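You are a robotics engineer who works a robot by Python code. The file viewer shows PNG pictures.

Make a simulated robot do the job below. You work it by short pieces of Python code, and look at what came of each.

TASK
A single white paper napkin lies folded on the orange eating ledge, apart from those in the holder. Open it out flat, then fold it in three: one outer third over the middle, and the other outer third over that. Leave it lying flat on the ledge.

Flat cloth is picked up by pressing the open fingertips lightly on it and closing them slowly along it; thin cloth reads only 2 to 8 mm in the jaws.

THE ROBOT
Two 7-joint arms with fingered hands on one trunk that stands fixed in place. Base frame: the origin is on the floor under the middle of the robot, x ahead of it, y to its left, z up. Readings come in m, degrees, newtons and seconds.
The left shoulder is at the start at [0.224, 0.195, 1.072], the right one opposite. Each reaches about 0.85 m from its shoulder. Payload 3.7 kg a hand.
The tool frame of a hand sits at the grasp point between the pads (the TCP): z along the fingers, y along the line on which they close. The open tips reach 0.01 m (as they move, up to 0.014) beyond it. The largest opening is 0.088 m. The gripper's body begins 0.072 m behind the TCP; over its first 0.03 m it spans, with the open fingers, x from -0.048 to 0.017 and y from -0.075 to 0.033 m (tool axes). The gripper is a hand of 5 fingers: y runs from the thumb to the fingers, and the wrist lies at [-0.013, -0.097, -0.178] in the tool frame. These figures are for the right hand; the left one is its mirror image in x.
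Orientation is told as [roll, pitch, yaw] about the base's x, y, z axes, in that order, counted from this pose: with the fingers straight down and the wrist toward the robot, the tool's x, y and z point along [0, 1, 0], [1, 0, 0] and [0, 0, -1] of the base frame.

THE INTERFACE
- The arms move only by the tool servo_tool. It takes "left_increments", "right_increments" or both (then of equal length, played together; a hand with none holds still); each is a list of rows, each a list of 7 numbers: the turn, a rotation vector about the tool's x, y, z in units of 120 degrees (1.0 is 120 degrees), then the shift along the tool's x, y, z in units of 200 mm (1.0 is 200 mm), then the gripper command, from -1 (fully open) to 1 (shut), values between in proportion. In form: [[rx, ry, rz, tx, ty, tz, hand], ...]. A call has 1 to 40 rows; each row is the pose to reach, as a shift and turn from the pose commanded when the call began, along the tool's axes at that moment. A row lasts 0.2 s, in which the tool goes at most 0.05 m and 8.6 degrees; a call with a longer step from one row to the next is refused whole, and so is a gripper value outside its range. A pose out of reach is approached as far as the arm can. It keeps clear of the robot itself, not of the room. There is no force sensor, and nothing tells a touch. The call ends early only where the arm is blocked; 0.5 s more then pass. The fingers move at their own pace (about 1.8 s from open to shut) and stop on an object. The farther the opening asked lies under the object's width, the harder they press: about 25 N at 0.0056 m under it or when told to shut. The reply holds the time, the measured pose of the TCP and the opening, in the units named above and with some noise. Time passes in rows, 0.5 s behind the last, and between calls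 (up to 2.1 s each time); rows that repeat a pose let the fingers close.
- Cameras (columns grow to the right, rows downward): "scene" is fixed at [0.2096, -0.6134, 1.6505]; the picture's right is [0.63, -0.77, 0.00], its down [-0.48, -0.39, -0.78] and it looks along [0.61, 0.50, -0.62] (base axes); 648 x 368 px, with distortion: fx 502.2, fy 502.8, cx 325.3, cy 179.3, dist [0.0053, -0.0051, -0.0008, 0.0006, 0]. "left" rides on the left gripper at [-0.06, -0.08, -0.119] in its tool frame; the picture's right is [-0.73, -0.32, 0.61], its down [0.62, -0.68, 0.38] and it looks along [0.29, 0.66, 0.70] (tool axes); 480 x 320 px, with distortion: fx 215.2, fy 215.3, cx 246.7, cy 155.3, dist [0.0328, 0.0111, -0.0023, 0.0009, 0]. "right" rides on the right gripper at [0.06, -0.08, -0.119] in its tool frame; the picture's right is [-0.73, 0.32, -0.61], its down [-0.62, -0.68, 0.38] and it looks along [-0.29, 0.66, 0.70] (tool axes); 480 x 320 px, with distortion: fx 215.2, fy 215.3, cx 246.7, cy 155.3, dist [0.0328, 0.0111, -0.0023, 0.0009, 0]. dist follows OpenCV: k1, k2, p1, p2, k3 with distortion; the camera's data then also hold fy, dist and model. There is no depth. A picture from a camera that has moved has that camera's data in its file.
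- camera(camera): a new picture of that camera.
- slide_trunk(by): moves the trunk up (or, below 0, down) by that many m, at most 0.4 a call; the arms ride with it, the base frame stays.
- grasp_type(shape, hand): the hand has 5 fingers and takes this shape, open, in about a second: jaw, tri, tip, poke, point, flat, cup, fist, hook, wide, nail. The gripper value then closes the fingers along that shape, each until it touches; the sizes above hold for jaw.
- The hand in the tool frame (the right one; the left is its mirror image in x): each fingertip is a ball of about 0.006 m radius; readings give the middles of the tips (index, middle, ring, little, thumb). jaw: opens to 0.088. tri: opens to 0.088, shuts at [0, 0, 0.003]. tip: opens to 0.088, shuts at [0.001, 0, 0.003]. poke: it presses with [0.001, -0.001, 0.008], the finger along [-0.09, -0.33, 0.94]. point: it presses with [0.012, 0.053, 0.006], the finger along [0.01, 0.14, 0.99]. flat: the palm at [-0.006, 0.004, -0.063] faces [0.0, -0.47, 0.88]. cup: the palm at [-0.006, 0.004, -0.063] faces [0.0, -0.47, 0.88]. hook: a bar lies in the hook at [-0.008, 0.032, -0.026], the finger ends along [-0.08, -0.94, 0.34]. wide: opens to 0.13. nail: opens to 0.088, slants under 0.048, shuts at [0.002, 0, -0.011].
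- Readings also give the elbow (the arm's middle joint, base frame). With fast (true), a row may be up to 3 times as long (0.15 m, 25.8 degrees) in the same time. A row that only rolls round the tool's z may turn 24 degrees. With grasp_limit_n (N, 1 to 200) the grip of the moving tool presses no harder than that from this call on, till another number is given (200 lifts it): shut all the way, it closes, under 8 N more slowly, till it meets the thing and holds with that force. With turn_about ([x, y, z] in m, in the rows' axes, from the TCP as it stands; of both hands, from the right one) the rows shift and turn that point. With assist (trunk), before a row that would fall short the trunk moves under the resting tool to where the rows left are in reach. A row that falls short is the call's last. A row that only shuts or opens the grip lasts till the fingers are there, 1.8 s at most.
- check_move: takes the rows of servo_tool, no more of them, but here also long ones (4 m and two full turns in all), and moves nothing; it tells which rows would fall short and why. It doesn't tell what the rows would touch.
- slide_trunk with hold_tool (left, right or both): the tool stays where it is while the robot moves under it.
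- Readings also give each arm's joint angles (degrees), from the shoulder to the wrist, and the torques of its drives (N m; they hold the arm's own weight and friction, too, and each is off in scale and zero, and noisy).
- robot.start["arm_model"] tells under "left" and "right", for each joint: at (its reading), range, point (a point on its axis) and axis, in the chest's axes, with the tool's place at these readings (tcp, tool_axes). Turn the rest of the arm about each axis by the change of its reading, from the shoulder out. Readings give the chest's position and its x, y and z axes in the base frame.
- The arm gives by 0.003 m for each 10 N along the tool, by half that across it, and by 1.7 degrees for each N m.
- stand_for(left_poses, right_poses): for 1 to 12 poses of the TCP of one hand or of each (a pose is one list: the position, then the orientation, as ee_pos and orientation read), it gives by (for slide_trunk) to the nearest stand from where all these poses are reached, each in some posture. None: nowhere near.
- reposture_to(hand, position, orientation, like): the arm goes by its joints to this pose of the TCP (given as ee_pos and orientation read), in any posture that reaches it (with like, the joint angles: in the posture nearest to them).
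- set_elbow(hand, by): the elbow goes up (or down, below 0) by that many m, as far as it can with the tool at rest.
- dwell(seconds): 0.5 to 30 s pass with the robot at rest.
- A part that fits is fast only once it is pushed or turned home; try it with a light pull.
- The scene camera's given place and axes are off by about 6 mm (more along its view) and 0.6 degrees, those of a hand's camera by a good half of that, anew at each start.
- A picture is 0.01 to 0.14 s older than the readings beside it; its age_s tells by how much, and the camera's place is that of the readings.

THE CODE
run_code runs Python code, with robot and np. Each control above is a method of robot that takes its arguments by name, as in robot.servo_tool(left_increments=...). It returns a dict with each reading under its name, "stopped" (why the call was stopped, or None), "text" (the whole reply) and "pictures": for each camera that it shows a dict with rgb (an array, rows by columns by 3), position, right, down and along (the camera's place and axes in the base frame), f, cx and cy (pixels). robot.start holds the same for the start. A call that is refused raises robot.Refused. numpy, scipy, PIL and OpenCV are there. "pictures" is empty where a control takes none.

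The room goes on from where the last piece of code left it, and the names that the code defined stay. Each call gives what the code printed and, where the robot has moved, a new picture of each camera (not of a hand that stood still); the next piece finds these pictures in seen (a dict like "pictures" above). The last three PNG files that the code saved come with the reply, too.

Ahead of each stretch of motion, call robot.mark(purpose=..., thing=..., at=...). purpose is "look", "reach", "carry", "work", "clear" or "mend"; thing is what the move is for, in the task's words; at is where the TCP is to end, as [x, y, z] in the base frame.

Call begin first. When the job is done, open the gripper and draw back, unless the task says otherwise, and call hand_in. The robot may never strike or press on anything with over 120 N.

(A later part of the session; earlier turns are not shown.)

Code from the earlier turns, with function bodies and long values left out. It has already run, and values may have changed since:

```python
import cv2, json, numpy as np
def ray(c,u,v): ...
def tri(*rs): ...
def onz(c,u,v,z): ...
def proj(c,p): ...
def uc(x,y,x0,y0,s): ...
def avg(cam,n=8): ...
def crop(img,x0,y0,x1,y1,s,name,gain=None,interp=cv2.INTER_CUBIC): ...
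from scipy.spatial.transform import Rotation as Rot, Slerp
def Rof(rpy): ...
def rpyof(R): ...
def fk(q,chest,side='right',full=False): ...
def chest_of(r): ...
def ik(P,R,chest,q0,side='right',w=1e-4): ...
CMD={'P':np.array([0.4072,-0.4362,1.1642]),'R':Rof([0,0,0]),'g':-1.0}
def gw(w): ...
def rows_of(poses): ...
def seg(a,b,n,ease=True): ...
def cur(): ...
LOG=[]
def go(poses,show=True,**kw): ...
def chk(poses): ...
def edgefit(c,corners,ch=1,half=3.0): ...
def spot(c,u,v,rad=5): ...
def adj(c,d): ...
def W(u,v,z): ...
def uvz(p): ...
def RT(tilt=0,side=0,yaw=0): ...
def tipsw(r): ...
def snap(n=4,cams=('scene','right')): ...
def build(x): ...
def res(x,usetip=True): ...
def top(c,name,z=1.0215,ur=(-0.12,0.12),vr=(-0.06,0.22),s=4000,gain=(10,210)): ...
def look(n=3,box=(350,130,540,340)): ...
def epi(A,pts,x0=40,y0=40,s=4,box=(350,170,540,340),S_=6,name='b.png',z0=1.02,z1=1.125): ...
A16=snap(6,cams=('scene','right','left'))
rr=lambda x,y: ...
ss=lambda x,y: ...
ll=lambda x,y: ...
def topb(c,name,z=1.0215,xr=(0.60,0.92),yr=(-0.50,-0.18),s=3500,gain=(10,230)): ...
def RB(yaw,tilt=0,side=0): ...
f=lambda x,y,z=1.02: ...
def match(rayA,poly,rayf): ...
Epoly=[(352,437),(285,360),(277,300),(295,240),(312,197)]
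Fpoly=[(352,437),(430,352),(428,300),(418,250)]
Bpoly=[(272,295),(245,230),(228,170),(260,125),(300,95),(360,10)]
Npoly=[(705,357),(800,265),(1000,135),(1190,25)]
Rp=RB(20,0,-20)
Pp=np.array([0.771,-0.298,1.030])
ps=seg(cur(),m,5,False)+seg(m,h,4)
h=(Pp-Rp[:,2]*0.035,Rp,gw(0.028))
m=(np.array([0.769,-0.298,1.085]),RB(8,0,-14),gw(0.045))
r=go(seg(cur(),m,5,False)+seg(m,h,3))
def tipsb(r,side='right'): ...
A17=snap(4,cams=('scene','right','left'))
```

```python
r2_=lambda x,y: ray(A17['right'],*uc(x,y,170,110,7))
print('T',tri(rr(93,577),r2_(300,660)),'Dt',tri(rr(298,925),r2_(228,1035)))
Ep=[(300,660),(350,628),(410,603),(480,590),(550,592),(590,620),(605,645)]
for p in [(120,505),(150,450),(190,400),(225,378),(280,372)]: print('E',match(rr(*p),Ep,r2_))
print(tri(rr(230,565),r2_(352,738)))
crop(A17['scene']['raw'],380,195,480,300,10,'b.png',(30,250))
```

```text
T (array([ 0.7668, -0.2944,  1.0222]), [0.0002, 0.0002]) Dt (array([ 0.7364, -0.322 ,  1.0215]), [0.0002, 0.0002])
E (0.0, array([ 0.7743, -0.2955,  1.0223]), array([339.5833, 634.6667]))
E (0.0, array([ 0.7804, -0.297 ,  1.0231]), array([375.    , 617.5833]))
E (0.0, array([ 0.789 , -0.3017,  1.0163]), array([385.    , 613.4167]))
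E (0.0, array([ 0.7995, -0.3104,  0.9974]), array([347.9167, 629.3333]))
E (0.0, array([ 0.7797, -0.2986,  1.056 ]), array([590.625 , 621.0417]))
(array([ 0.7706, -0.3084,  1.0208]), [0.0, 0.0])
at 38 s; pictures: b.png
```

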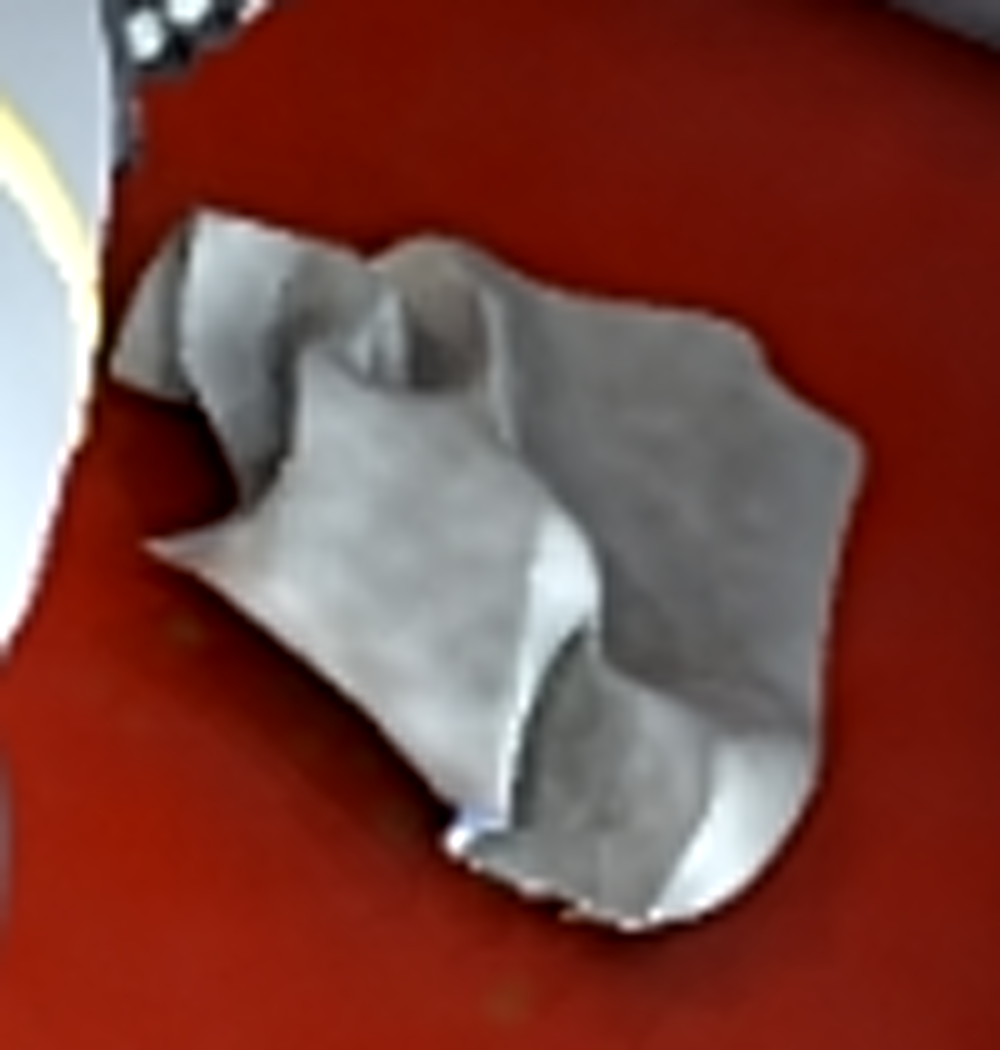

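```python
s2_=lambda x,y: ray(A17['scene'],*uc(x,y,380,195,10))
Es=[(108,368),(125,320),(150,275),(180,232),(200,210)]
for p in Ep[:6]: print('E',match(r2_(*p),Es,s2_))
for p in [(120,505),(150,450),(190,400),(225,378)]: print('E',match(rr(*p),Es,s2_))
```

```text
E (0.0011, array([ 0.7663, -0.2933,  1.0246]), array([108., 368.]))
E (0.0, array([ 0.7708, -0.2924,  1.0283]), array([117.2083, 342.    ]))
E (0.0001, array([ 0.7755, -0.2924,  1.0343]), array([134.375, 303.125]))
E (0.0001, array([ 0.78  , -0.2938,  1.0416]), array([158.75  , 262.4583]))
E (0.0, array([ 0.783 , -0.2964,  1.0493]), array([185. , 226.5]))
E (0.0, array([ 0.7809, -0.2992,  1.055 ]), array([195. , 215.5]))
E (0.0, array([ 0.7714, -0.293 ,  1.0326]), array([123.5833, 324.    ]))
E (0.0, array([ 0.7758, -0.2933,  1.0377]), array([141.6667, 290.    ]))
E (0.0, array([ 0.7796, -0.2945,  1.0434]), array([162.5   , 257.0833]))
E (0.0001, array([ 0.7808, -0.296 ,  1.0478]), array([175.    , 239.1667]))
at 38 s; pictures: none, as the robot has not moved
```

```python
def tcp_for(tip,R): return np.array(tip)-R@np.array([0.001,0,0.003])
Pp=tcp_for([0.7735,-0.2995,1.0285],Rp)
g=CMD['g']
m=(Pp+np.array([0,0.008,0.010]),Rp,g)
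r=go(seg(cur(),m,2,False)+seg(m,(Pp,Rp,g),2,False));print(tipsb(r))
B1=snap(2);crop(B1['right']['raw'],170,110,330,280,6,'b.png',(10,220))
r=go([(Pp,Rp,1.0)],grasp_limit_n=6);print(tipsb(r))
A18=snap(3,cams=('scene','right'))
crop(A18['right']['raw'],170,110,330,280,6,'a.png',(10,220))
crop(A18['scene']['raw'],370,185,480,300,9,'c.png',(30,250))
```

```text
stopped None t 39.6 pos [0.7733, -0.2981, 1.0292] err [-0.0002  0.0013 -0.0025] ori [-19.8, 0.0, 19.8] w 0.029
 tips [[0.0, 0.0202, 0.0028], [-0.0064, -0.0031, -0.04], [-0.0205, -0.0057, -0.0461], [-0.0302, -0.0075, -0.0522], [-0.0005, -0.0199, 0.002]]
 q [-11.8, 128.2, 52.6, 96.7, -96.5, 55.8, -160.2] elbow [0.3983, -0.4417, 1.2134] tq [13.57, 5.98, 7.18, -2.8, -0.28, -0.32, -0.05]
[[ 0.7926 -0.2921  1.0266]
 [ 0.755  -0.3059  1.0275]]
stopped None t 41.5 pos [0.7731, -0.2976, 1.0311] err [-0.0004  0.0018 -0.0006] ori [-19.8, 0.0, 19.7] w 0.0
 tips [[0.0003, 0.0054, 0.0044], [-0.0064, -0.0031, -0.04], [-0.0205, -0.0057, -0.0461], [-0.0302, -0.0075, -0.0522], [0.0008, -0.0067, 0.004]]
 q [-11.8, 128.2, 52.7, 96.6, -96.4, 56.0, -160.2] elbow [0.3983, -0.4417, 1.2134] tq [12.37, 6.68, 6.14, -2.61, 0.01, 0.03, -0.04]
[[ 0.7786 -0.2969  1.0269]
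 [ 0.767  -0.3004  1.0271]]
at 42 s; pictures: scene, right, b.png, a.png, c.png
```

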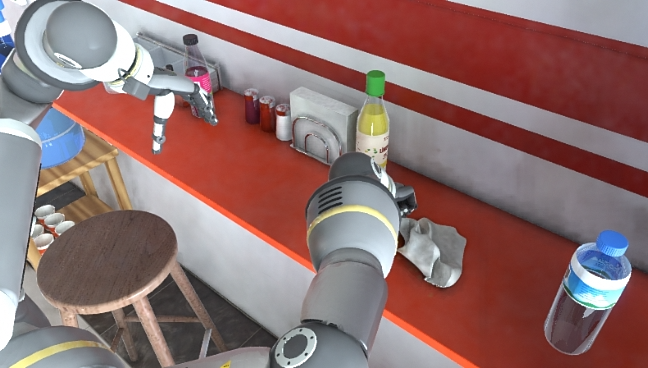

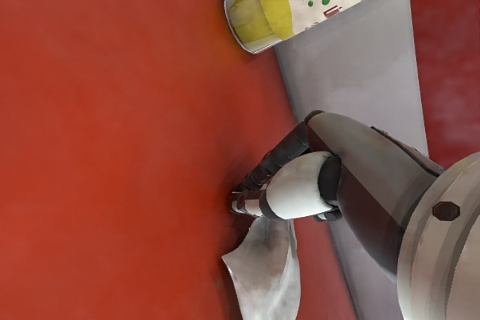

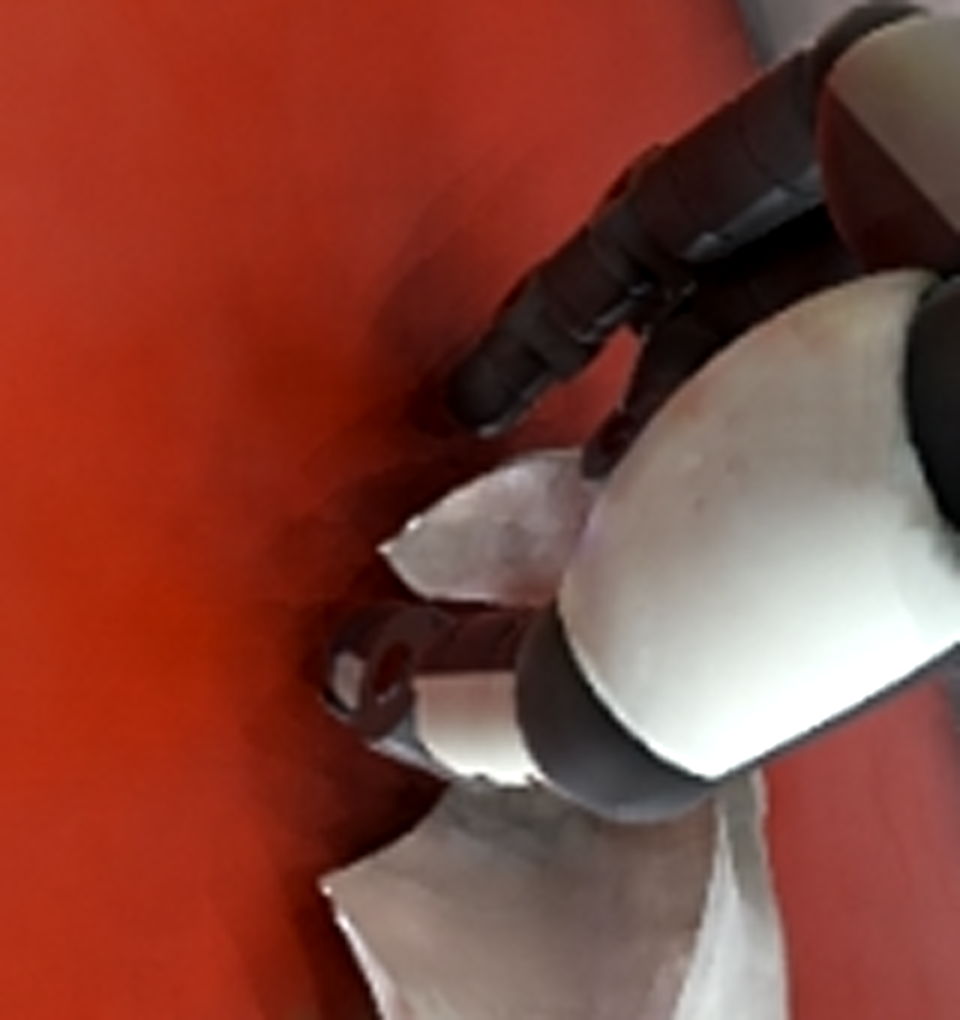

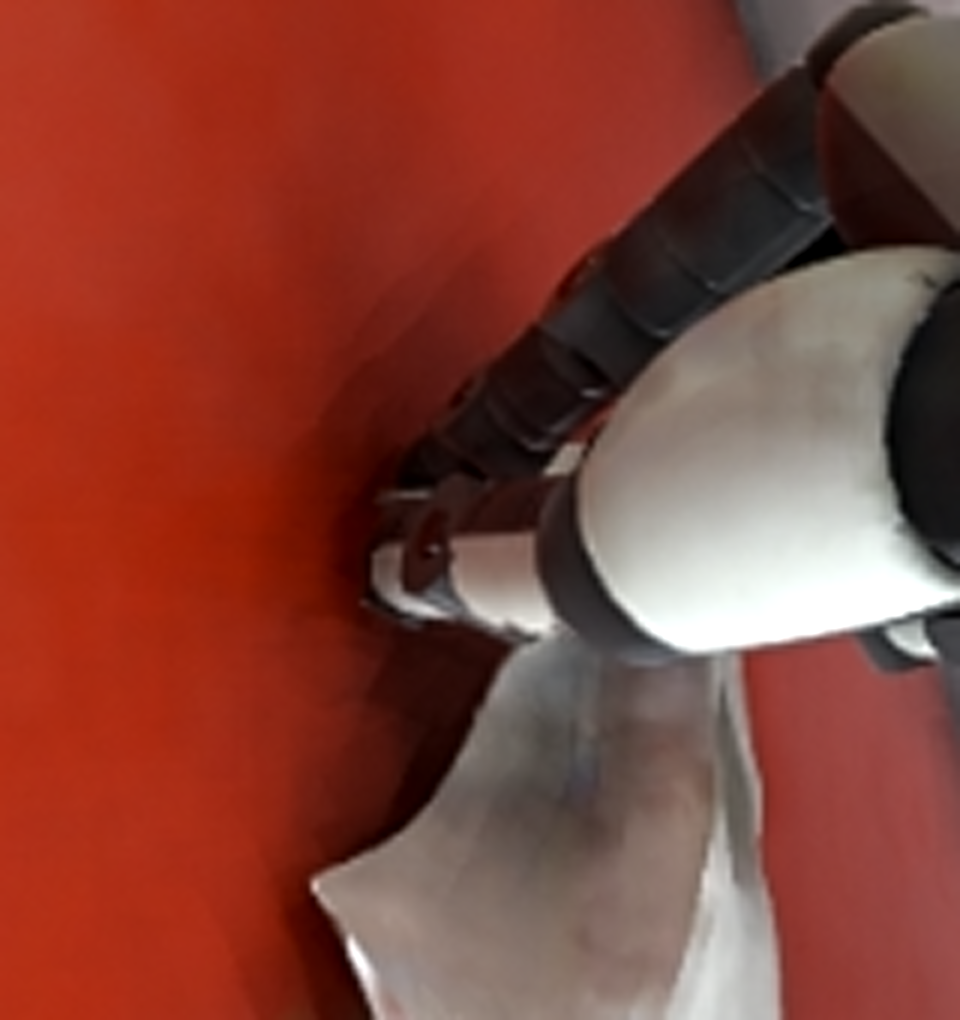

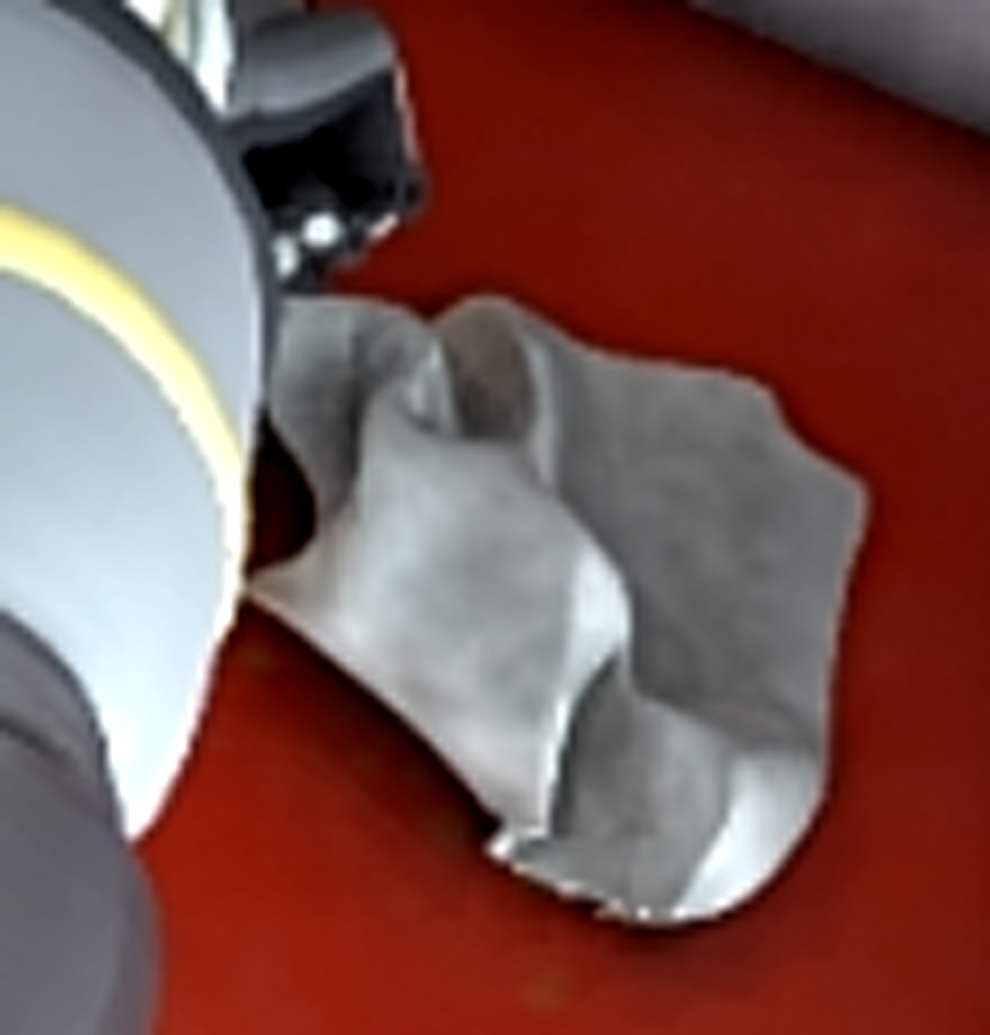

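```python
robot.mark(purpose="work",thing="open the napkin out",at=[0.73,-0.27,1.235])
a=(np.array([0.768,-0.285,1.075]),RB(18,0,-12),1.0)
b=(np.array([0.73,-0.27,1.235]),RB(0,-10,10),1.0)
ps=seg(cur(),a,4,False)+seg(a,b,10,False)
print(chk(ps))
r=go(ps);print(tipsb(r))
A19=snap(3,cams=('scene','right','left'))
crop(A19['right']['raw'],120,100,360,320,5,'a.png',(10,220))
crop(A19['scene']['raw'],330,90,500,300,6,'b.png',(30,250))
crop(A19['left']['raw'],240,0,480,160,5,'c.png',(10,220))
```

```text
every row is in reach
right fingertips at the last pose, as now bent (base frame): [[0.735, -0.269, 1.231], [0.721, -0.284, 1.271], [0.718, -0.299, 1.275], [0.716, -0.31, 1.278], [0.725, -0.27, 1.229]]
stopped None t 45.0 pos [0.7297, -0.2696, 1.2368] err [-0.0003  0.0004  0.0018] ori [10.2, -10.0, 0.1] w 0.0
 tips [[0.0003, 0.0054, 0.0044], [-0.007, -0.0029, -0.0453], [-0.0207, -0.0054, -0.0517], [-0.0313, -0.0062, -0.0553], [-0.0009, -0.0071, 0.003]]
 q [3.4, 127.9, 63.6, 86.2, -75.0, 67.7, -145.0] elbow [0.3563, -0.44, 1.255] tq [11.19, 8.15, 6.18, -2.68, -0.2, -0.6, -0.05]
[[ 0.7358 -0.2685  1.2335]
 [ 0.7232 -0.27    1.2325]]
at 45 s; pictures: scene, right, a.png, b.png, c.png
```

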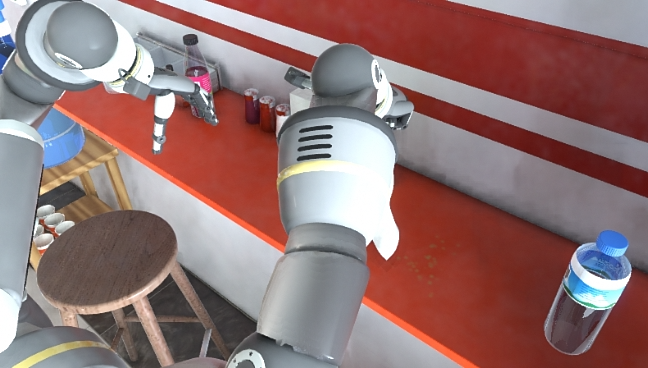

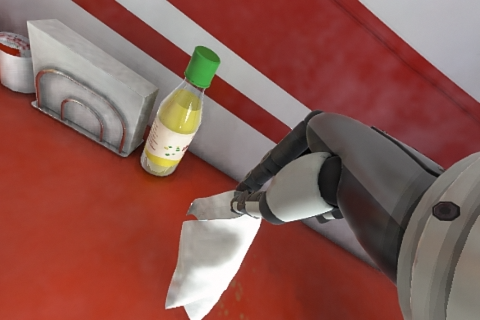

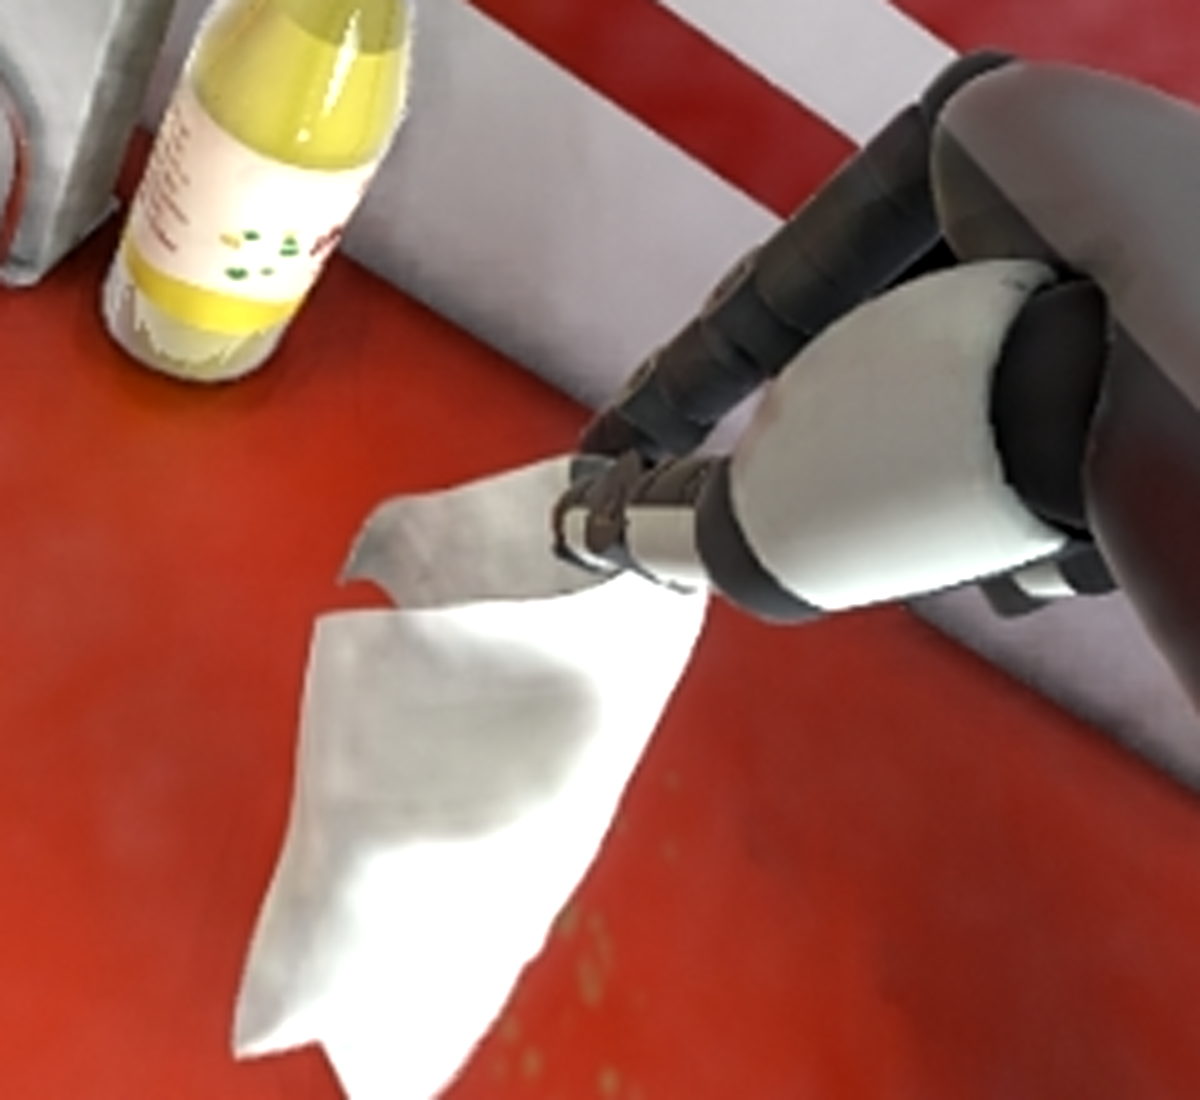

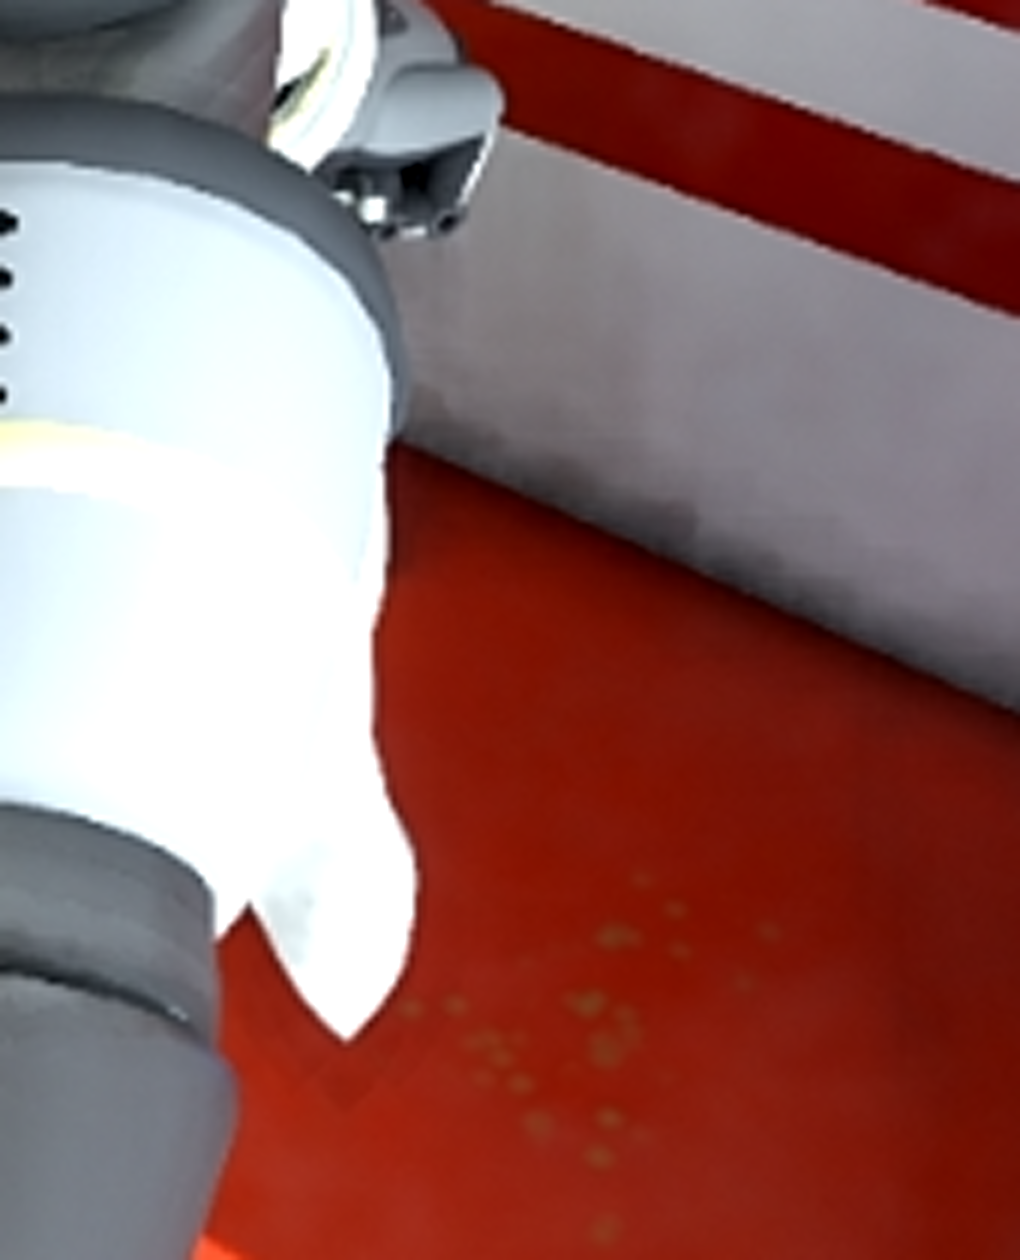

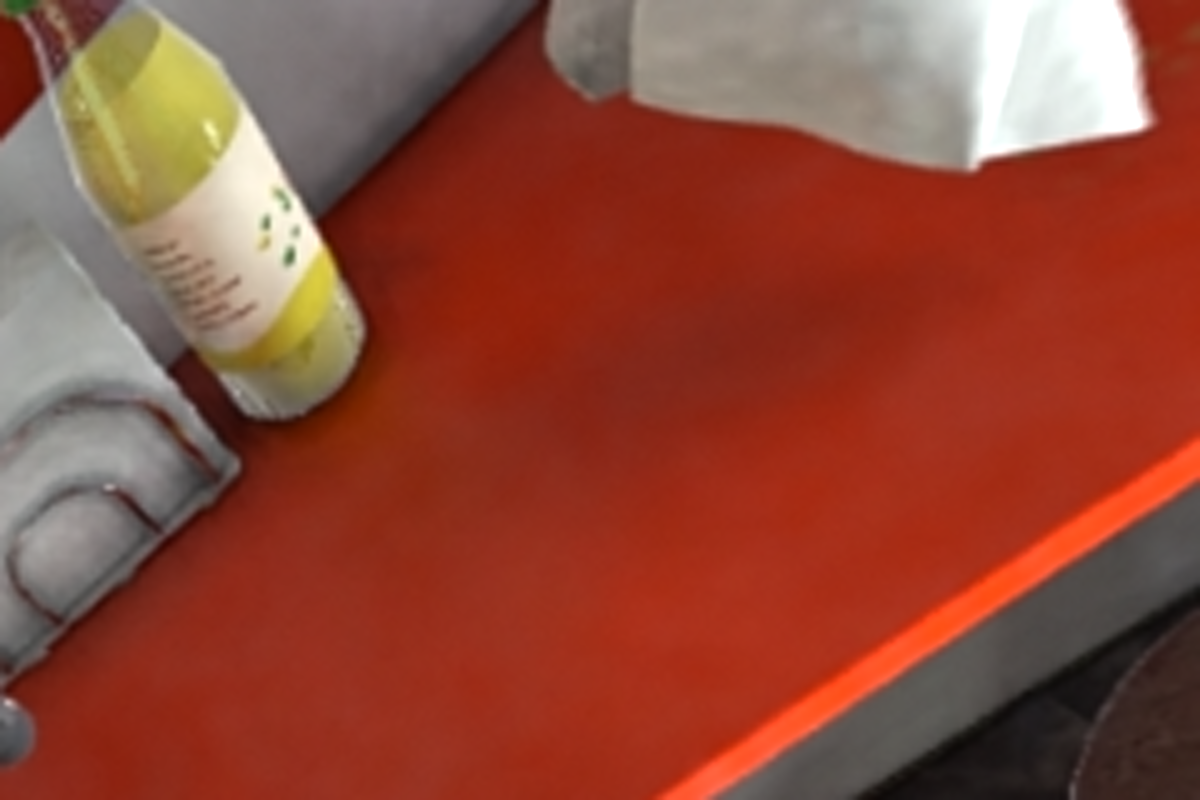

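```python
rr=lambda x,y: ray(A19['right'],*uc(x,y,120,100,5))
ss=lambda x,y: ray(A19['scene'],*uc(x,y,330,90,6))
ll=lambda x,y: ray(A19['left'],*uc(x,y,240,0,5))
pin=np.array([0.7295,-0.269,1.233])
for n,rs_ in {'P1':[rr(338,583),ll(595,100)],'P2':[rr(316,620),ll(632,100)],'P3':[rr(236,1058),ll(975,170)],'bot':[ss(347,1042),ll(1155,125)],'notch':[rr(320,1042),ss(250,903)]}.items():
    p,e=tri(*rs_);print(n,p,e,'from pinch',np.linalg.norm(p-pin))
crop(A19['right']['raw'],150,175,280,320,9,'a.png',(60,255))
crop(A19['left']['raw'],330,0,480,50,9,'c.png',(40,255))
```

```text
P1 [ 0.7638 -0.253   1.1134] [0.0005, 0.0005] from pinch 0.12544374391739374
P2 [ 0.7501 -0.2533  1.1172] [0.0008, 0.0008] from pinch 0.11862187990380904
P3 [ 0.6825 -0.2835  1.0872] [0.0004, 0.0004] from pinch 0.1538721539810822
bot [ 0.6943 -0.3361  1.0379] [0.0011, 0.0011] from pinch 0.20932012975497455
notch [ 0.6943 -0.3028  1.068 ] [0.0009, 0.0009] from pinch 0.17210348821496205
at 45 s; pictures: a.png, c.png
```

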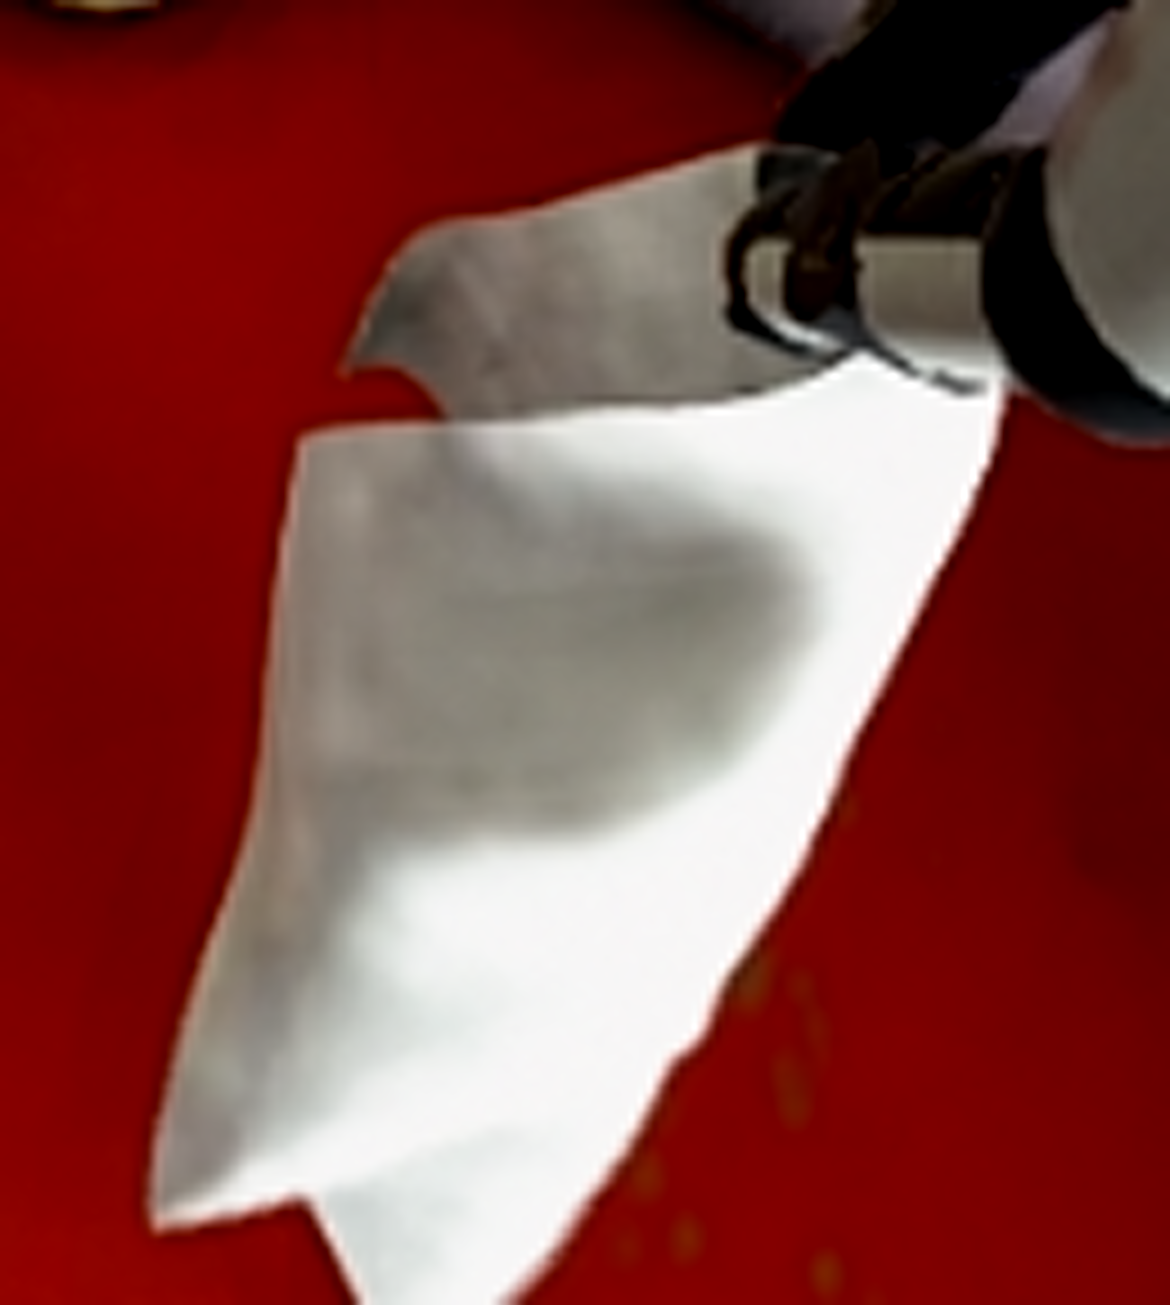

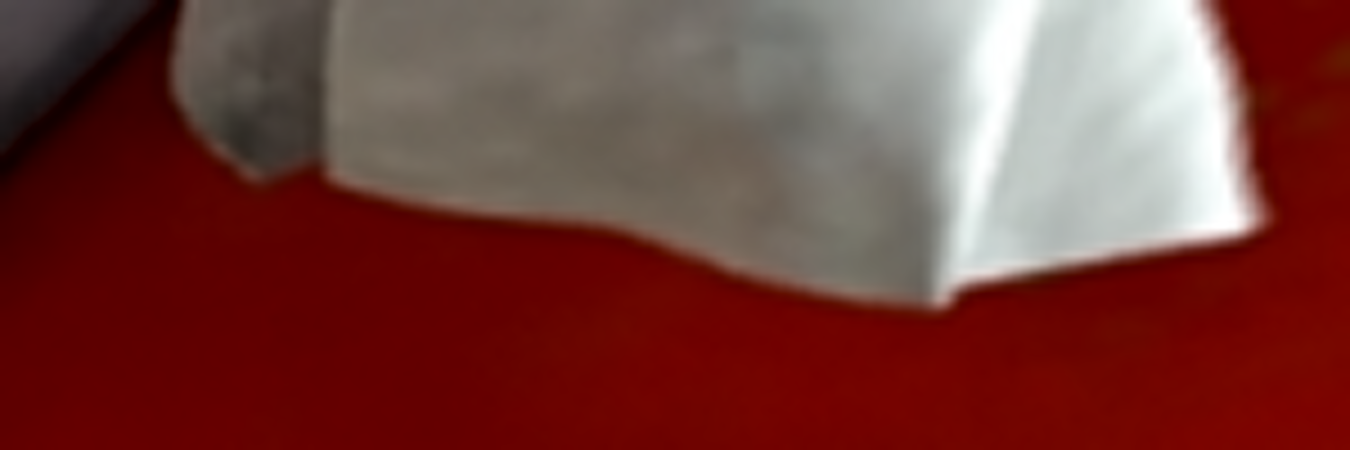

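```python
rr=lambda x,y: ray(A19['right'],*uc(x,y,150,175,9))
ll=lambda x,y: ray(A19['left'],*uc(x,y,330,0,9))
print('tip',tri(rr(340,378),ll(262,187)))
Lp=[(262,187),(215,150),(175,100),(170,60),(185,0)]
for p in [(365,315),(395,255),(430,222),(530,208)]: print('edge',match(rr(*p),Lp,ll))
for p in [(385,368),(415,382)]: print('edge2',match(rr(*p),[(262,187),(290,172),(322,162)],ll))
for p in [(400,424),(480,420)]: print('P2 up',match(rr(*p),[(326,180),(324,100),(332,0)],ll))
rL=LOG[-1][1];print(rL['left_ee_pos'],rL['left_orientation'],rL['left_joint angles'])
ch=chest_of(rL);qL=np.array(rL['left_joint angles'])
for yaw,tilt,side in ((-20,0,-60),(-10,0,-60),(0,0,-60),(-20,0,-45),(-10,-15,-50),(-20,-20,-45)):
    R_=RB(yaw,tilt,side);q,e=ik(np.array([0.76,-0.25,1.125]),R_,ch,qL,'left',w=3e-4)
    print(yaw,tilt,side,R_[:,2].round(2),q.round(0),round(e,4),fk(q,ch,'left',True)[2][3].round(3),fk(q,ch,'left',True)[2][5].round(3))
```

```text
tip (array([ 0.7647, -0.2535,  1.1114]), [0.0007, 0.0007])
edge (0.0, array([ 0.7714, -0.2523,  1.1158]), array([224.7917, 157.7083]))
edge (0.0, array([ 0.7762, -0.2511,  1.1238]), array([185. , 112.5]))
edge (0.0, array([ 0.7792, -0.2525,  1.1298]), array([170.8333,  66.6667]))
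edge (0.0, array([ 0.8146, -0.2688,  1.0964]), array([178.3333, 104.1667]))
edge2 (0.0, array([ 0.7735, -0.2596,  1.1036]), array([277.1667, 178.875 ]))
edge2 (0.0, array([ 0.7766, -0.2648,  1.0991]), array([300.6667, 168.6667]))
P2 up (0.0005, array([ 0.7708, -0.2654,  1.0984]), array([326., 180.]))
P2 up (0.0023, array([ 0.7897, -0.2775,  1.0803]), array([326., 180.]))
[0.5621, -0.0521, 1.2333] [0.1, 0.0, 0.0] [159.8, 11.0, -64.0, 94.7, -91.5, 115.5, -97.4]
-20 0 -60 [-0.3  -0.81 -0.5 ] [ 123.   -2.  -57.   63.  -98.   52. -120.] 0.0 [0.556 0.158 1.072] [ 0.724 -0.066  1.203]
-10 0 -60 [-0.15 -0.85 -0.5 ] [ 124.    0.  -61.   71. -113.   50.  -99.] 0.0 [0.558 0.17  1.073] [ 0.692 -0.075  1.203]
0 0 -60 [ 0.   -0.87 -0.5 ] [ 125.    1.  -65.   77. -126.   54.  -80.] 0.0 [0.558 0.174 1.081] [ 0.663 -0.09   1.203]
-20 0 -45 [-0.24 -0.66 -0.71] [ 131.   -5.  -61.   57. -100.   60. -124.] 0.0 [0.551 0.138 1.114] [ 0.715 -0.09   1.242]
-10 -15 -50 [ 0.03 -0.78 -0.62] [ 126.    2.  -66.   77. -126.   48.  -99.] 0.0 [0.558 0.178 1.084] [ 0.666 -0.087  1.201]
-20 -20 -45 [-0.01 -0.75 -0.66] [ 126.    2.  -65.   73. -116.   44. -118.] 0.0 [0.558 0.177 1.083] [ 0.683 -0.079  1.202]
at 45 s; pictures: none, as the robot has not moved
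```

```python
CL={'P':np.array([0.563,-0.0515,1.235]),'R':Rof([0,0,0]),'g':-1.0}
def curL(): return (CL['P'].copy(),CL['R'].copy(),CL['g'])
def rows_c(C,poses):
    rows=[]
    for P,R,g in poses:
        rv=Rot.from_matrix(C['R'].T@R).as_rotvec(degrees=True)/120
        rows.append([float(x) for x in np.r_[rv,C['R'].T@(np.array(P)-C['P'])/0.2,g]])
    return rows
def args2(L,R):
    a={}
    if L: a['left_increments']=rows_c(CL,L)
    if R: a['right_increments']=rows_c(CMD,R)
    return a
def chk2(L=None,R=None): return robot.check_move(**args2(L,R))['text']
def go2(L=None,R=None,**kw):
    r=robot.servo_tool(**args2(L,R),**kw)
    print('stopped',r['stopped'],'t',r['time'])
    for side,C,ps in (('left',CL,L),('right',CMD,R)):
        if ps: C['P'],C['R'],C['g']=np.array(ps[-1][0]),ps[-1][1],ps[-1][2]
        print(' ',side,r[side+'_ee_pos'],'err',np.array(r[side+'_ee_pos'])-C['P'],'rot err %.1f'%np.degrees(Rot.from_matrix(C['R'].T@Rof(r[side+'_orientation'])).magnitude()),'w',r[side+'_width'],'tips',tipsb(r,side).round(4).tolist())
        print('     q',r[side+'_joint angles'],'elb',r[side+'_elbow'],'tq',r[side+'_joint torques'])
    LOG.append((cur(),r));return r
RLp=RB(-5,0,-60);TLp=np.array([0.7755,-0.260,1.120])
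hv=(TLp-RLp[:,2]*0.05,RLp,gw(0.02))
ps=seg(curL(),hv,11)
print(chk2(L=ps+[(TLp,RLp,0)]))
robot.mark(purpose="reach",thing="second corner of the napkin",at=list(TLp))
robot.grasp_type(shape='tip',hand='left')
r=go2(L=ps)
A20=snap(3,cams=('scene','right','left'))
crop(A20['right']['raw'],100,100,300,320,5,'a.png',(10,240))
crop(A20['left']['raw'],140,60,400,320,4,'c.png',(10,240))
```

```text
every row is in reach
left fingertips at the last pose, as now bent (base frame): [[0.823, -0.269, 1.123], [0.825, -0.263, 1.11], [0.826, -0.253, 1.1], [0.826, -0.233, 1.096], [0.725, -0.257, 1.119]]
stopped None t 50.8
  left [0.7784, -0.2183, 1.1425] err [-0.0009 -0.0014 -0.0025] rot err 0.2 w 0.0213 tips [[0.7916, -0.2215, 1.1418], [0.7644, -0.2187, 1.1414]]
     q [126.1, 4.2, -62.8, 72.2, -113.0, 50.6, -94.9] elb [0.5552, 0.1928, 1.088] tq [18.0, -0.19, 7.0, 1.8, -0.23, -0.66, -0.03]
  right [0.7296, -0.2694, 1.2367] err [-0.0004  0.0006  0.0017] rot err 0.2 w 0.0 tips [[0.7357, -0.2683, 1.2334], [0.7231, -0.2698, 1.2324]]
     q [2.9, 127.9, 63.4, 86.3, -75.1, 67.3, -145.0] elb [0.3582, -0.4425, 1.2568] tq [11.63, 8.57, 6.54, -3.0, -0.1, -0.59, 0.01]
at 51 s; pictures: scene, left, a.png, c.png
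```

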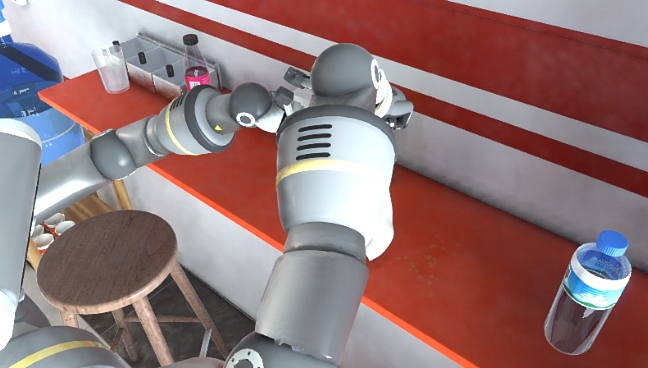

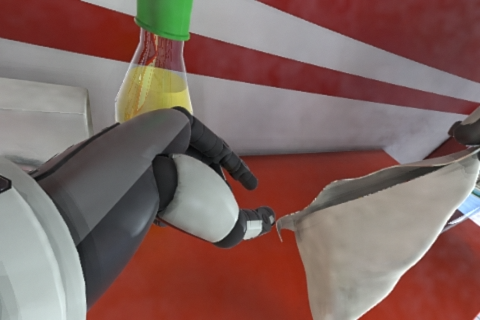

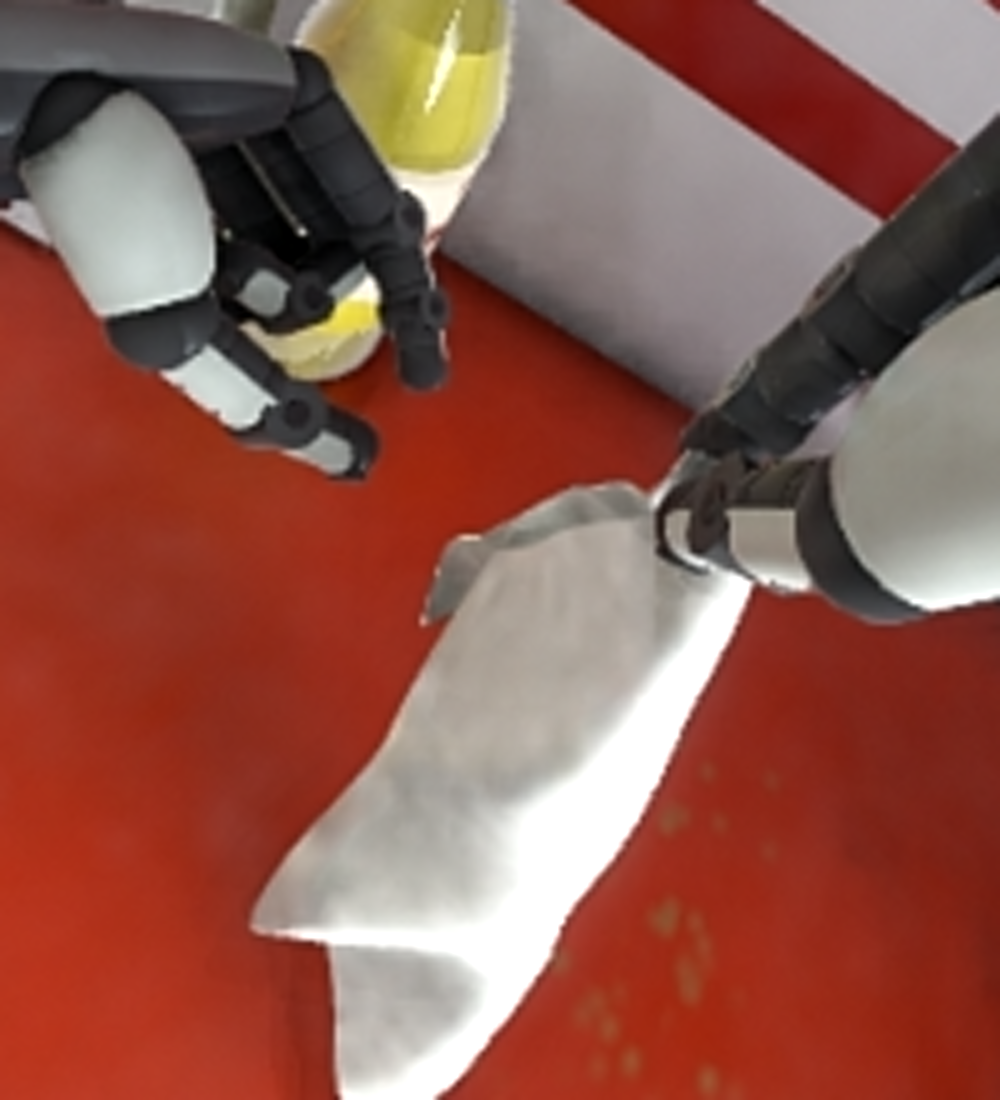

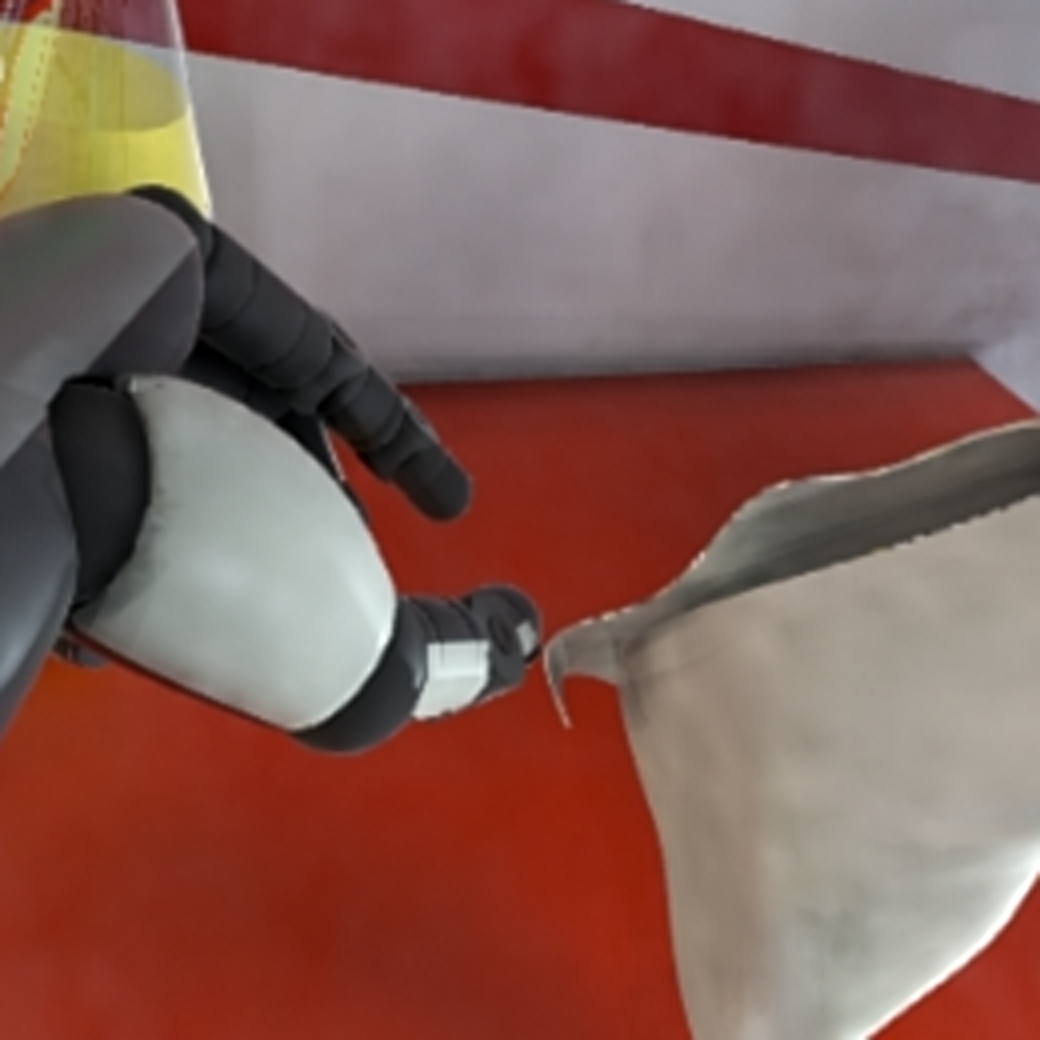

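```python
A21=snap(4,cams=('scene','right','left'))
print([np.abs(A21[k]['raw']-A20[k]['raw']).max() for k in A21])
crop(A21['right']['raw'],140,160,260,260,10,'a.png',(10,240))
crop(A21['left']['raw'],235,140,480,300,6,'c.png',(10,240))
```

```text
[np.float64(221.25), np.float64(228.83333333333334), np.float64(217.91666666666666)]
at 53 s; pictures: a.png, c.png
```

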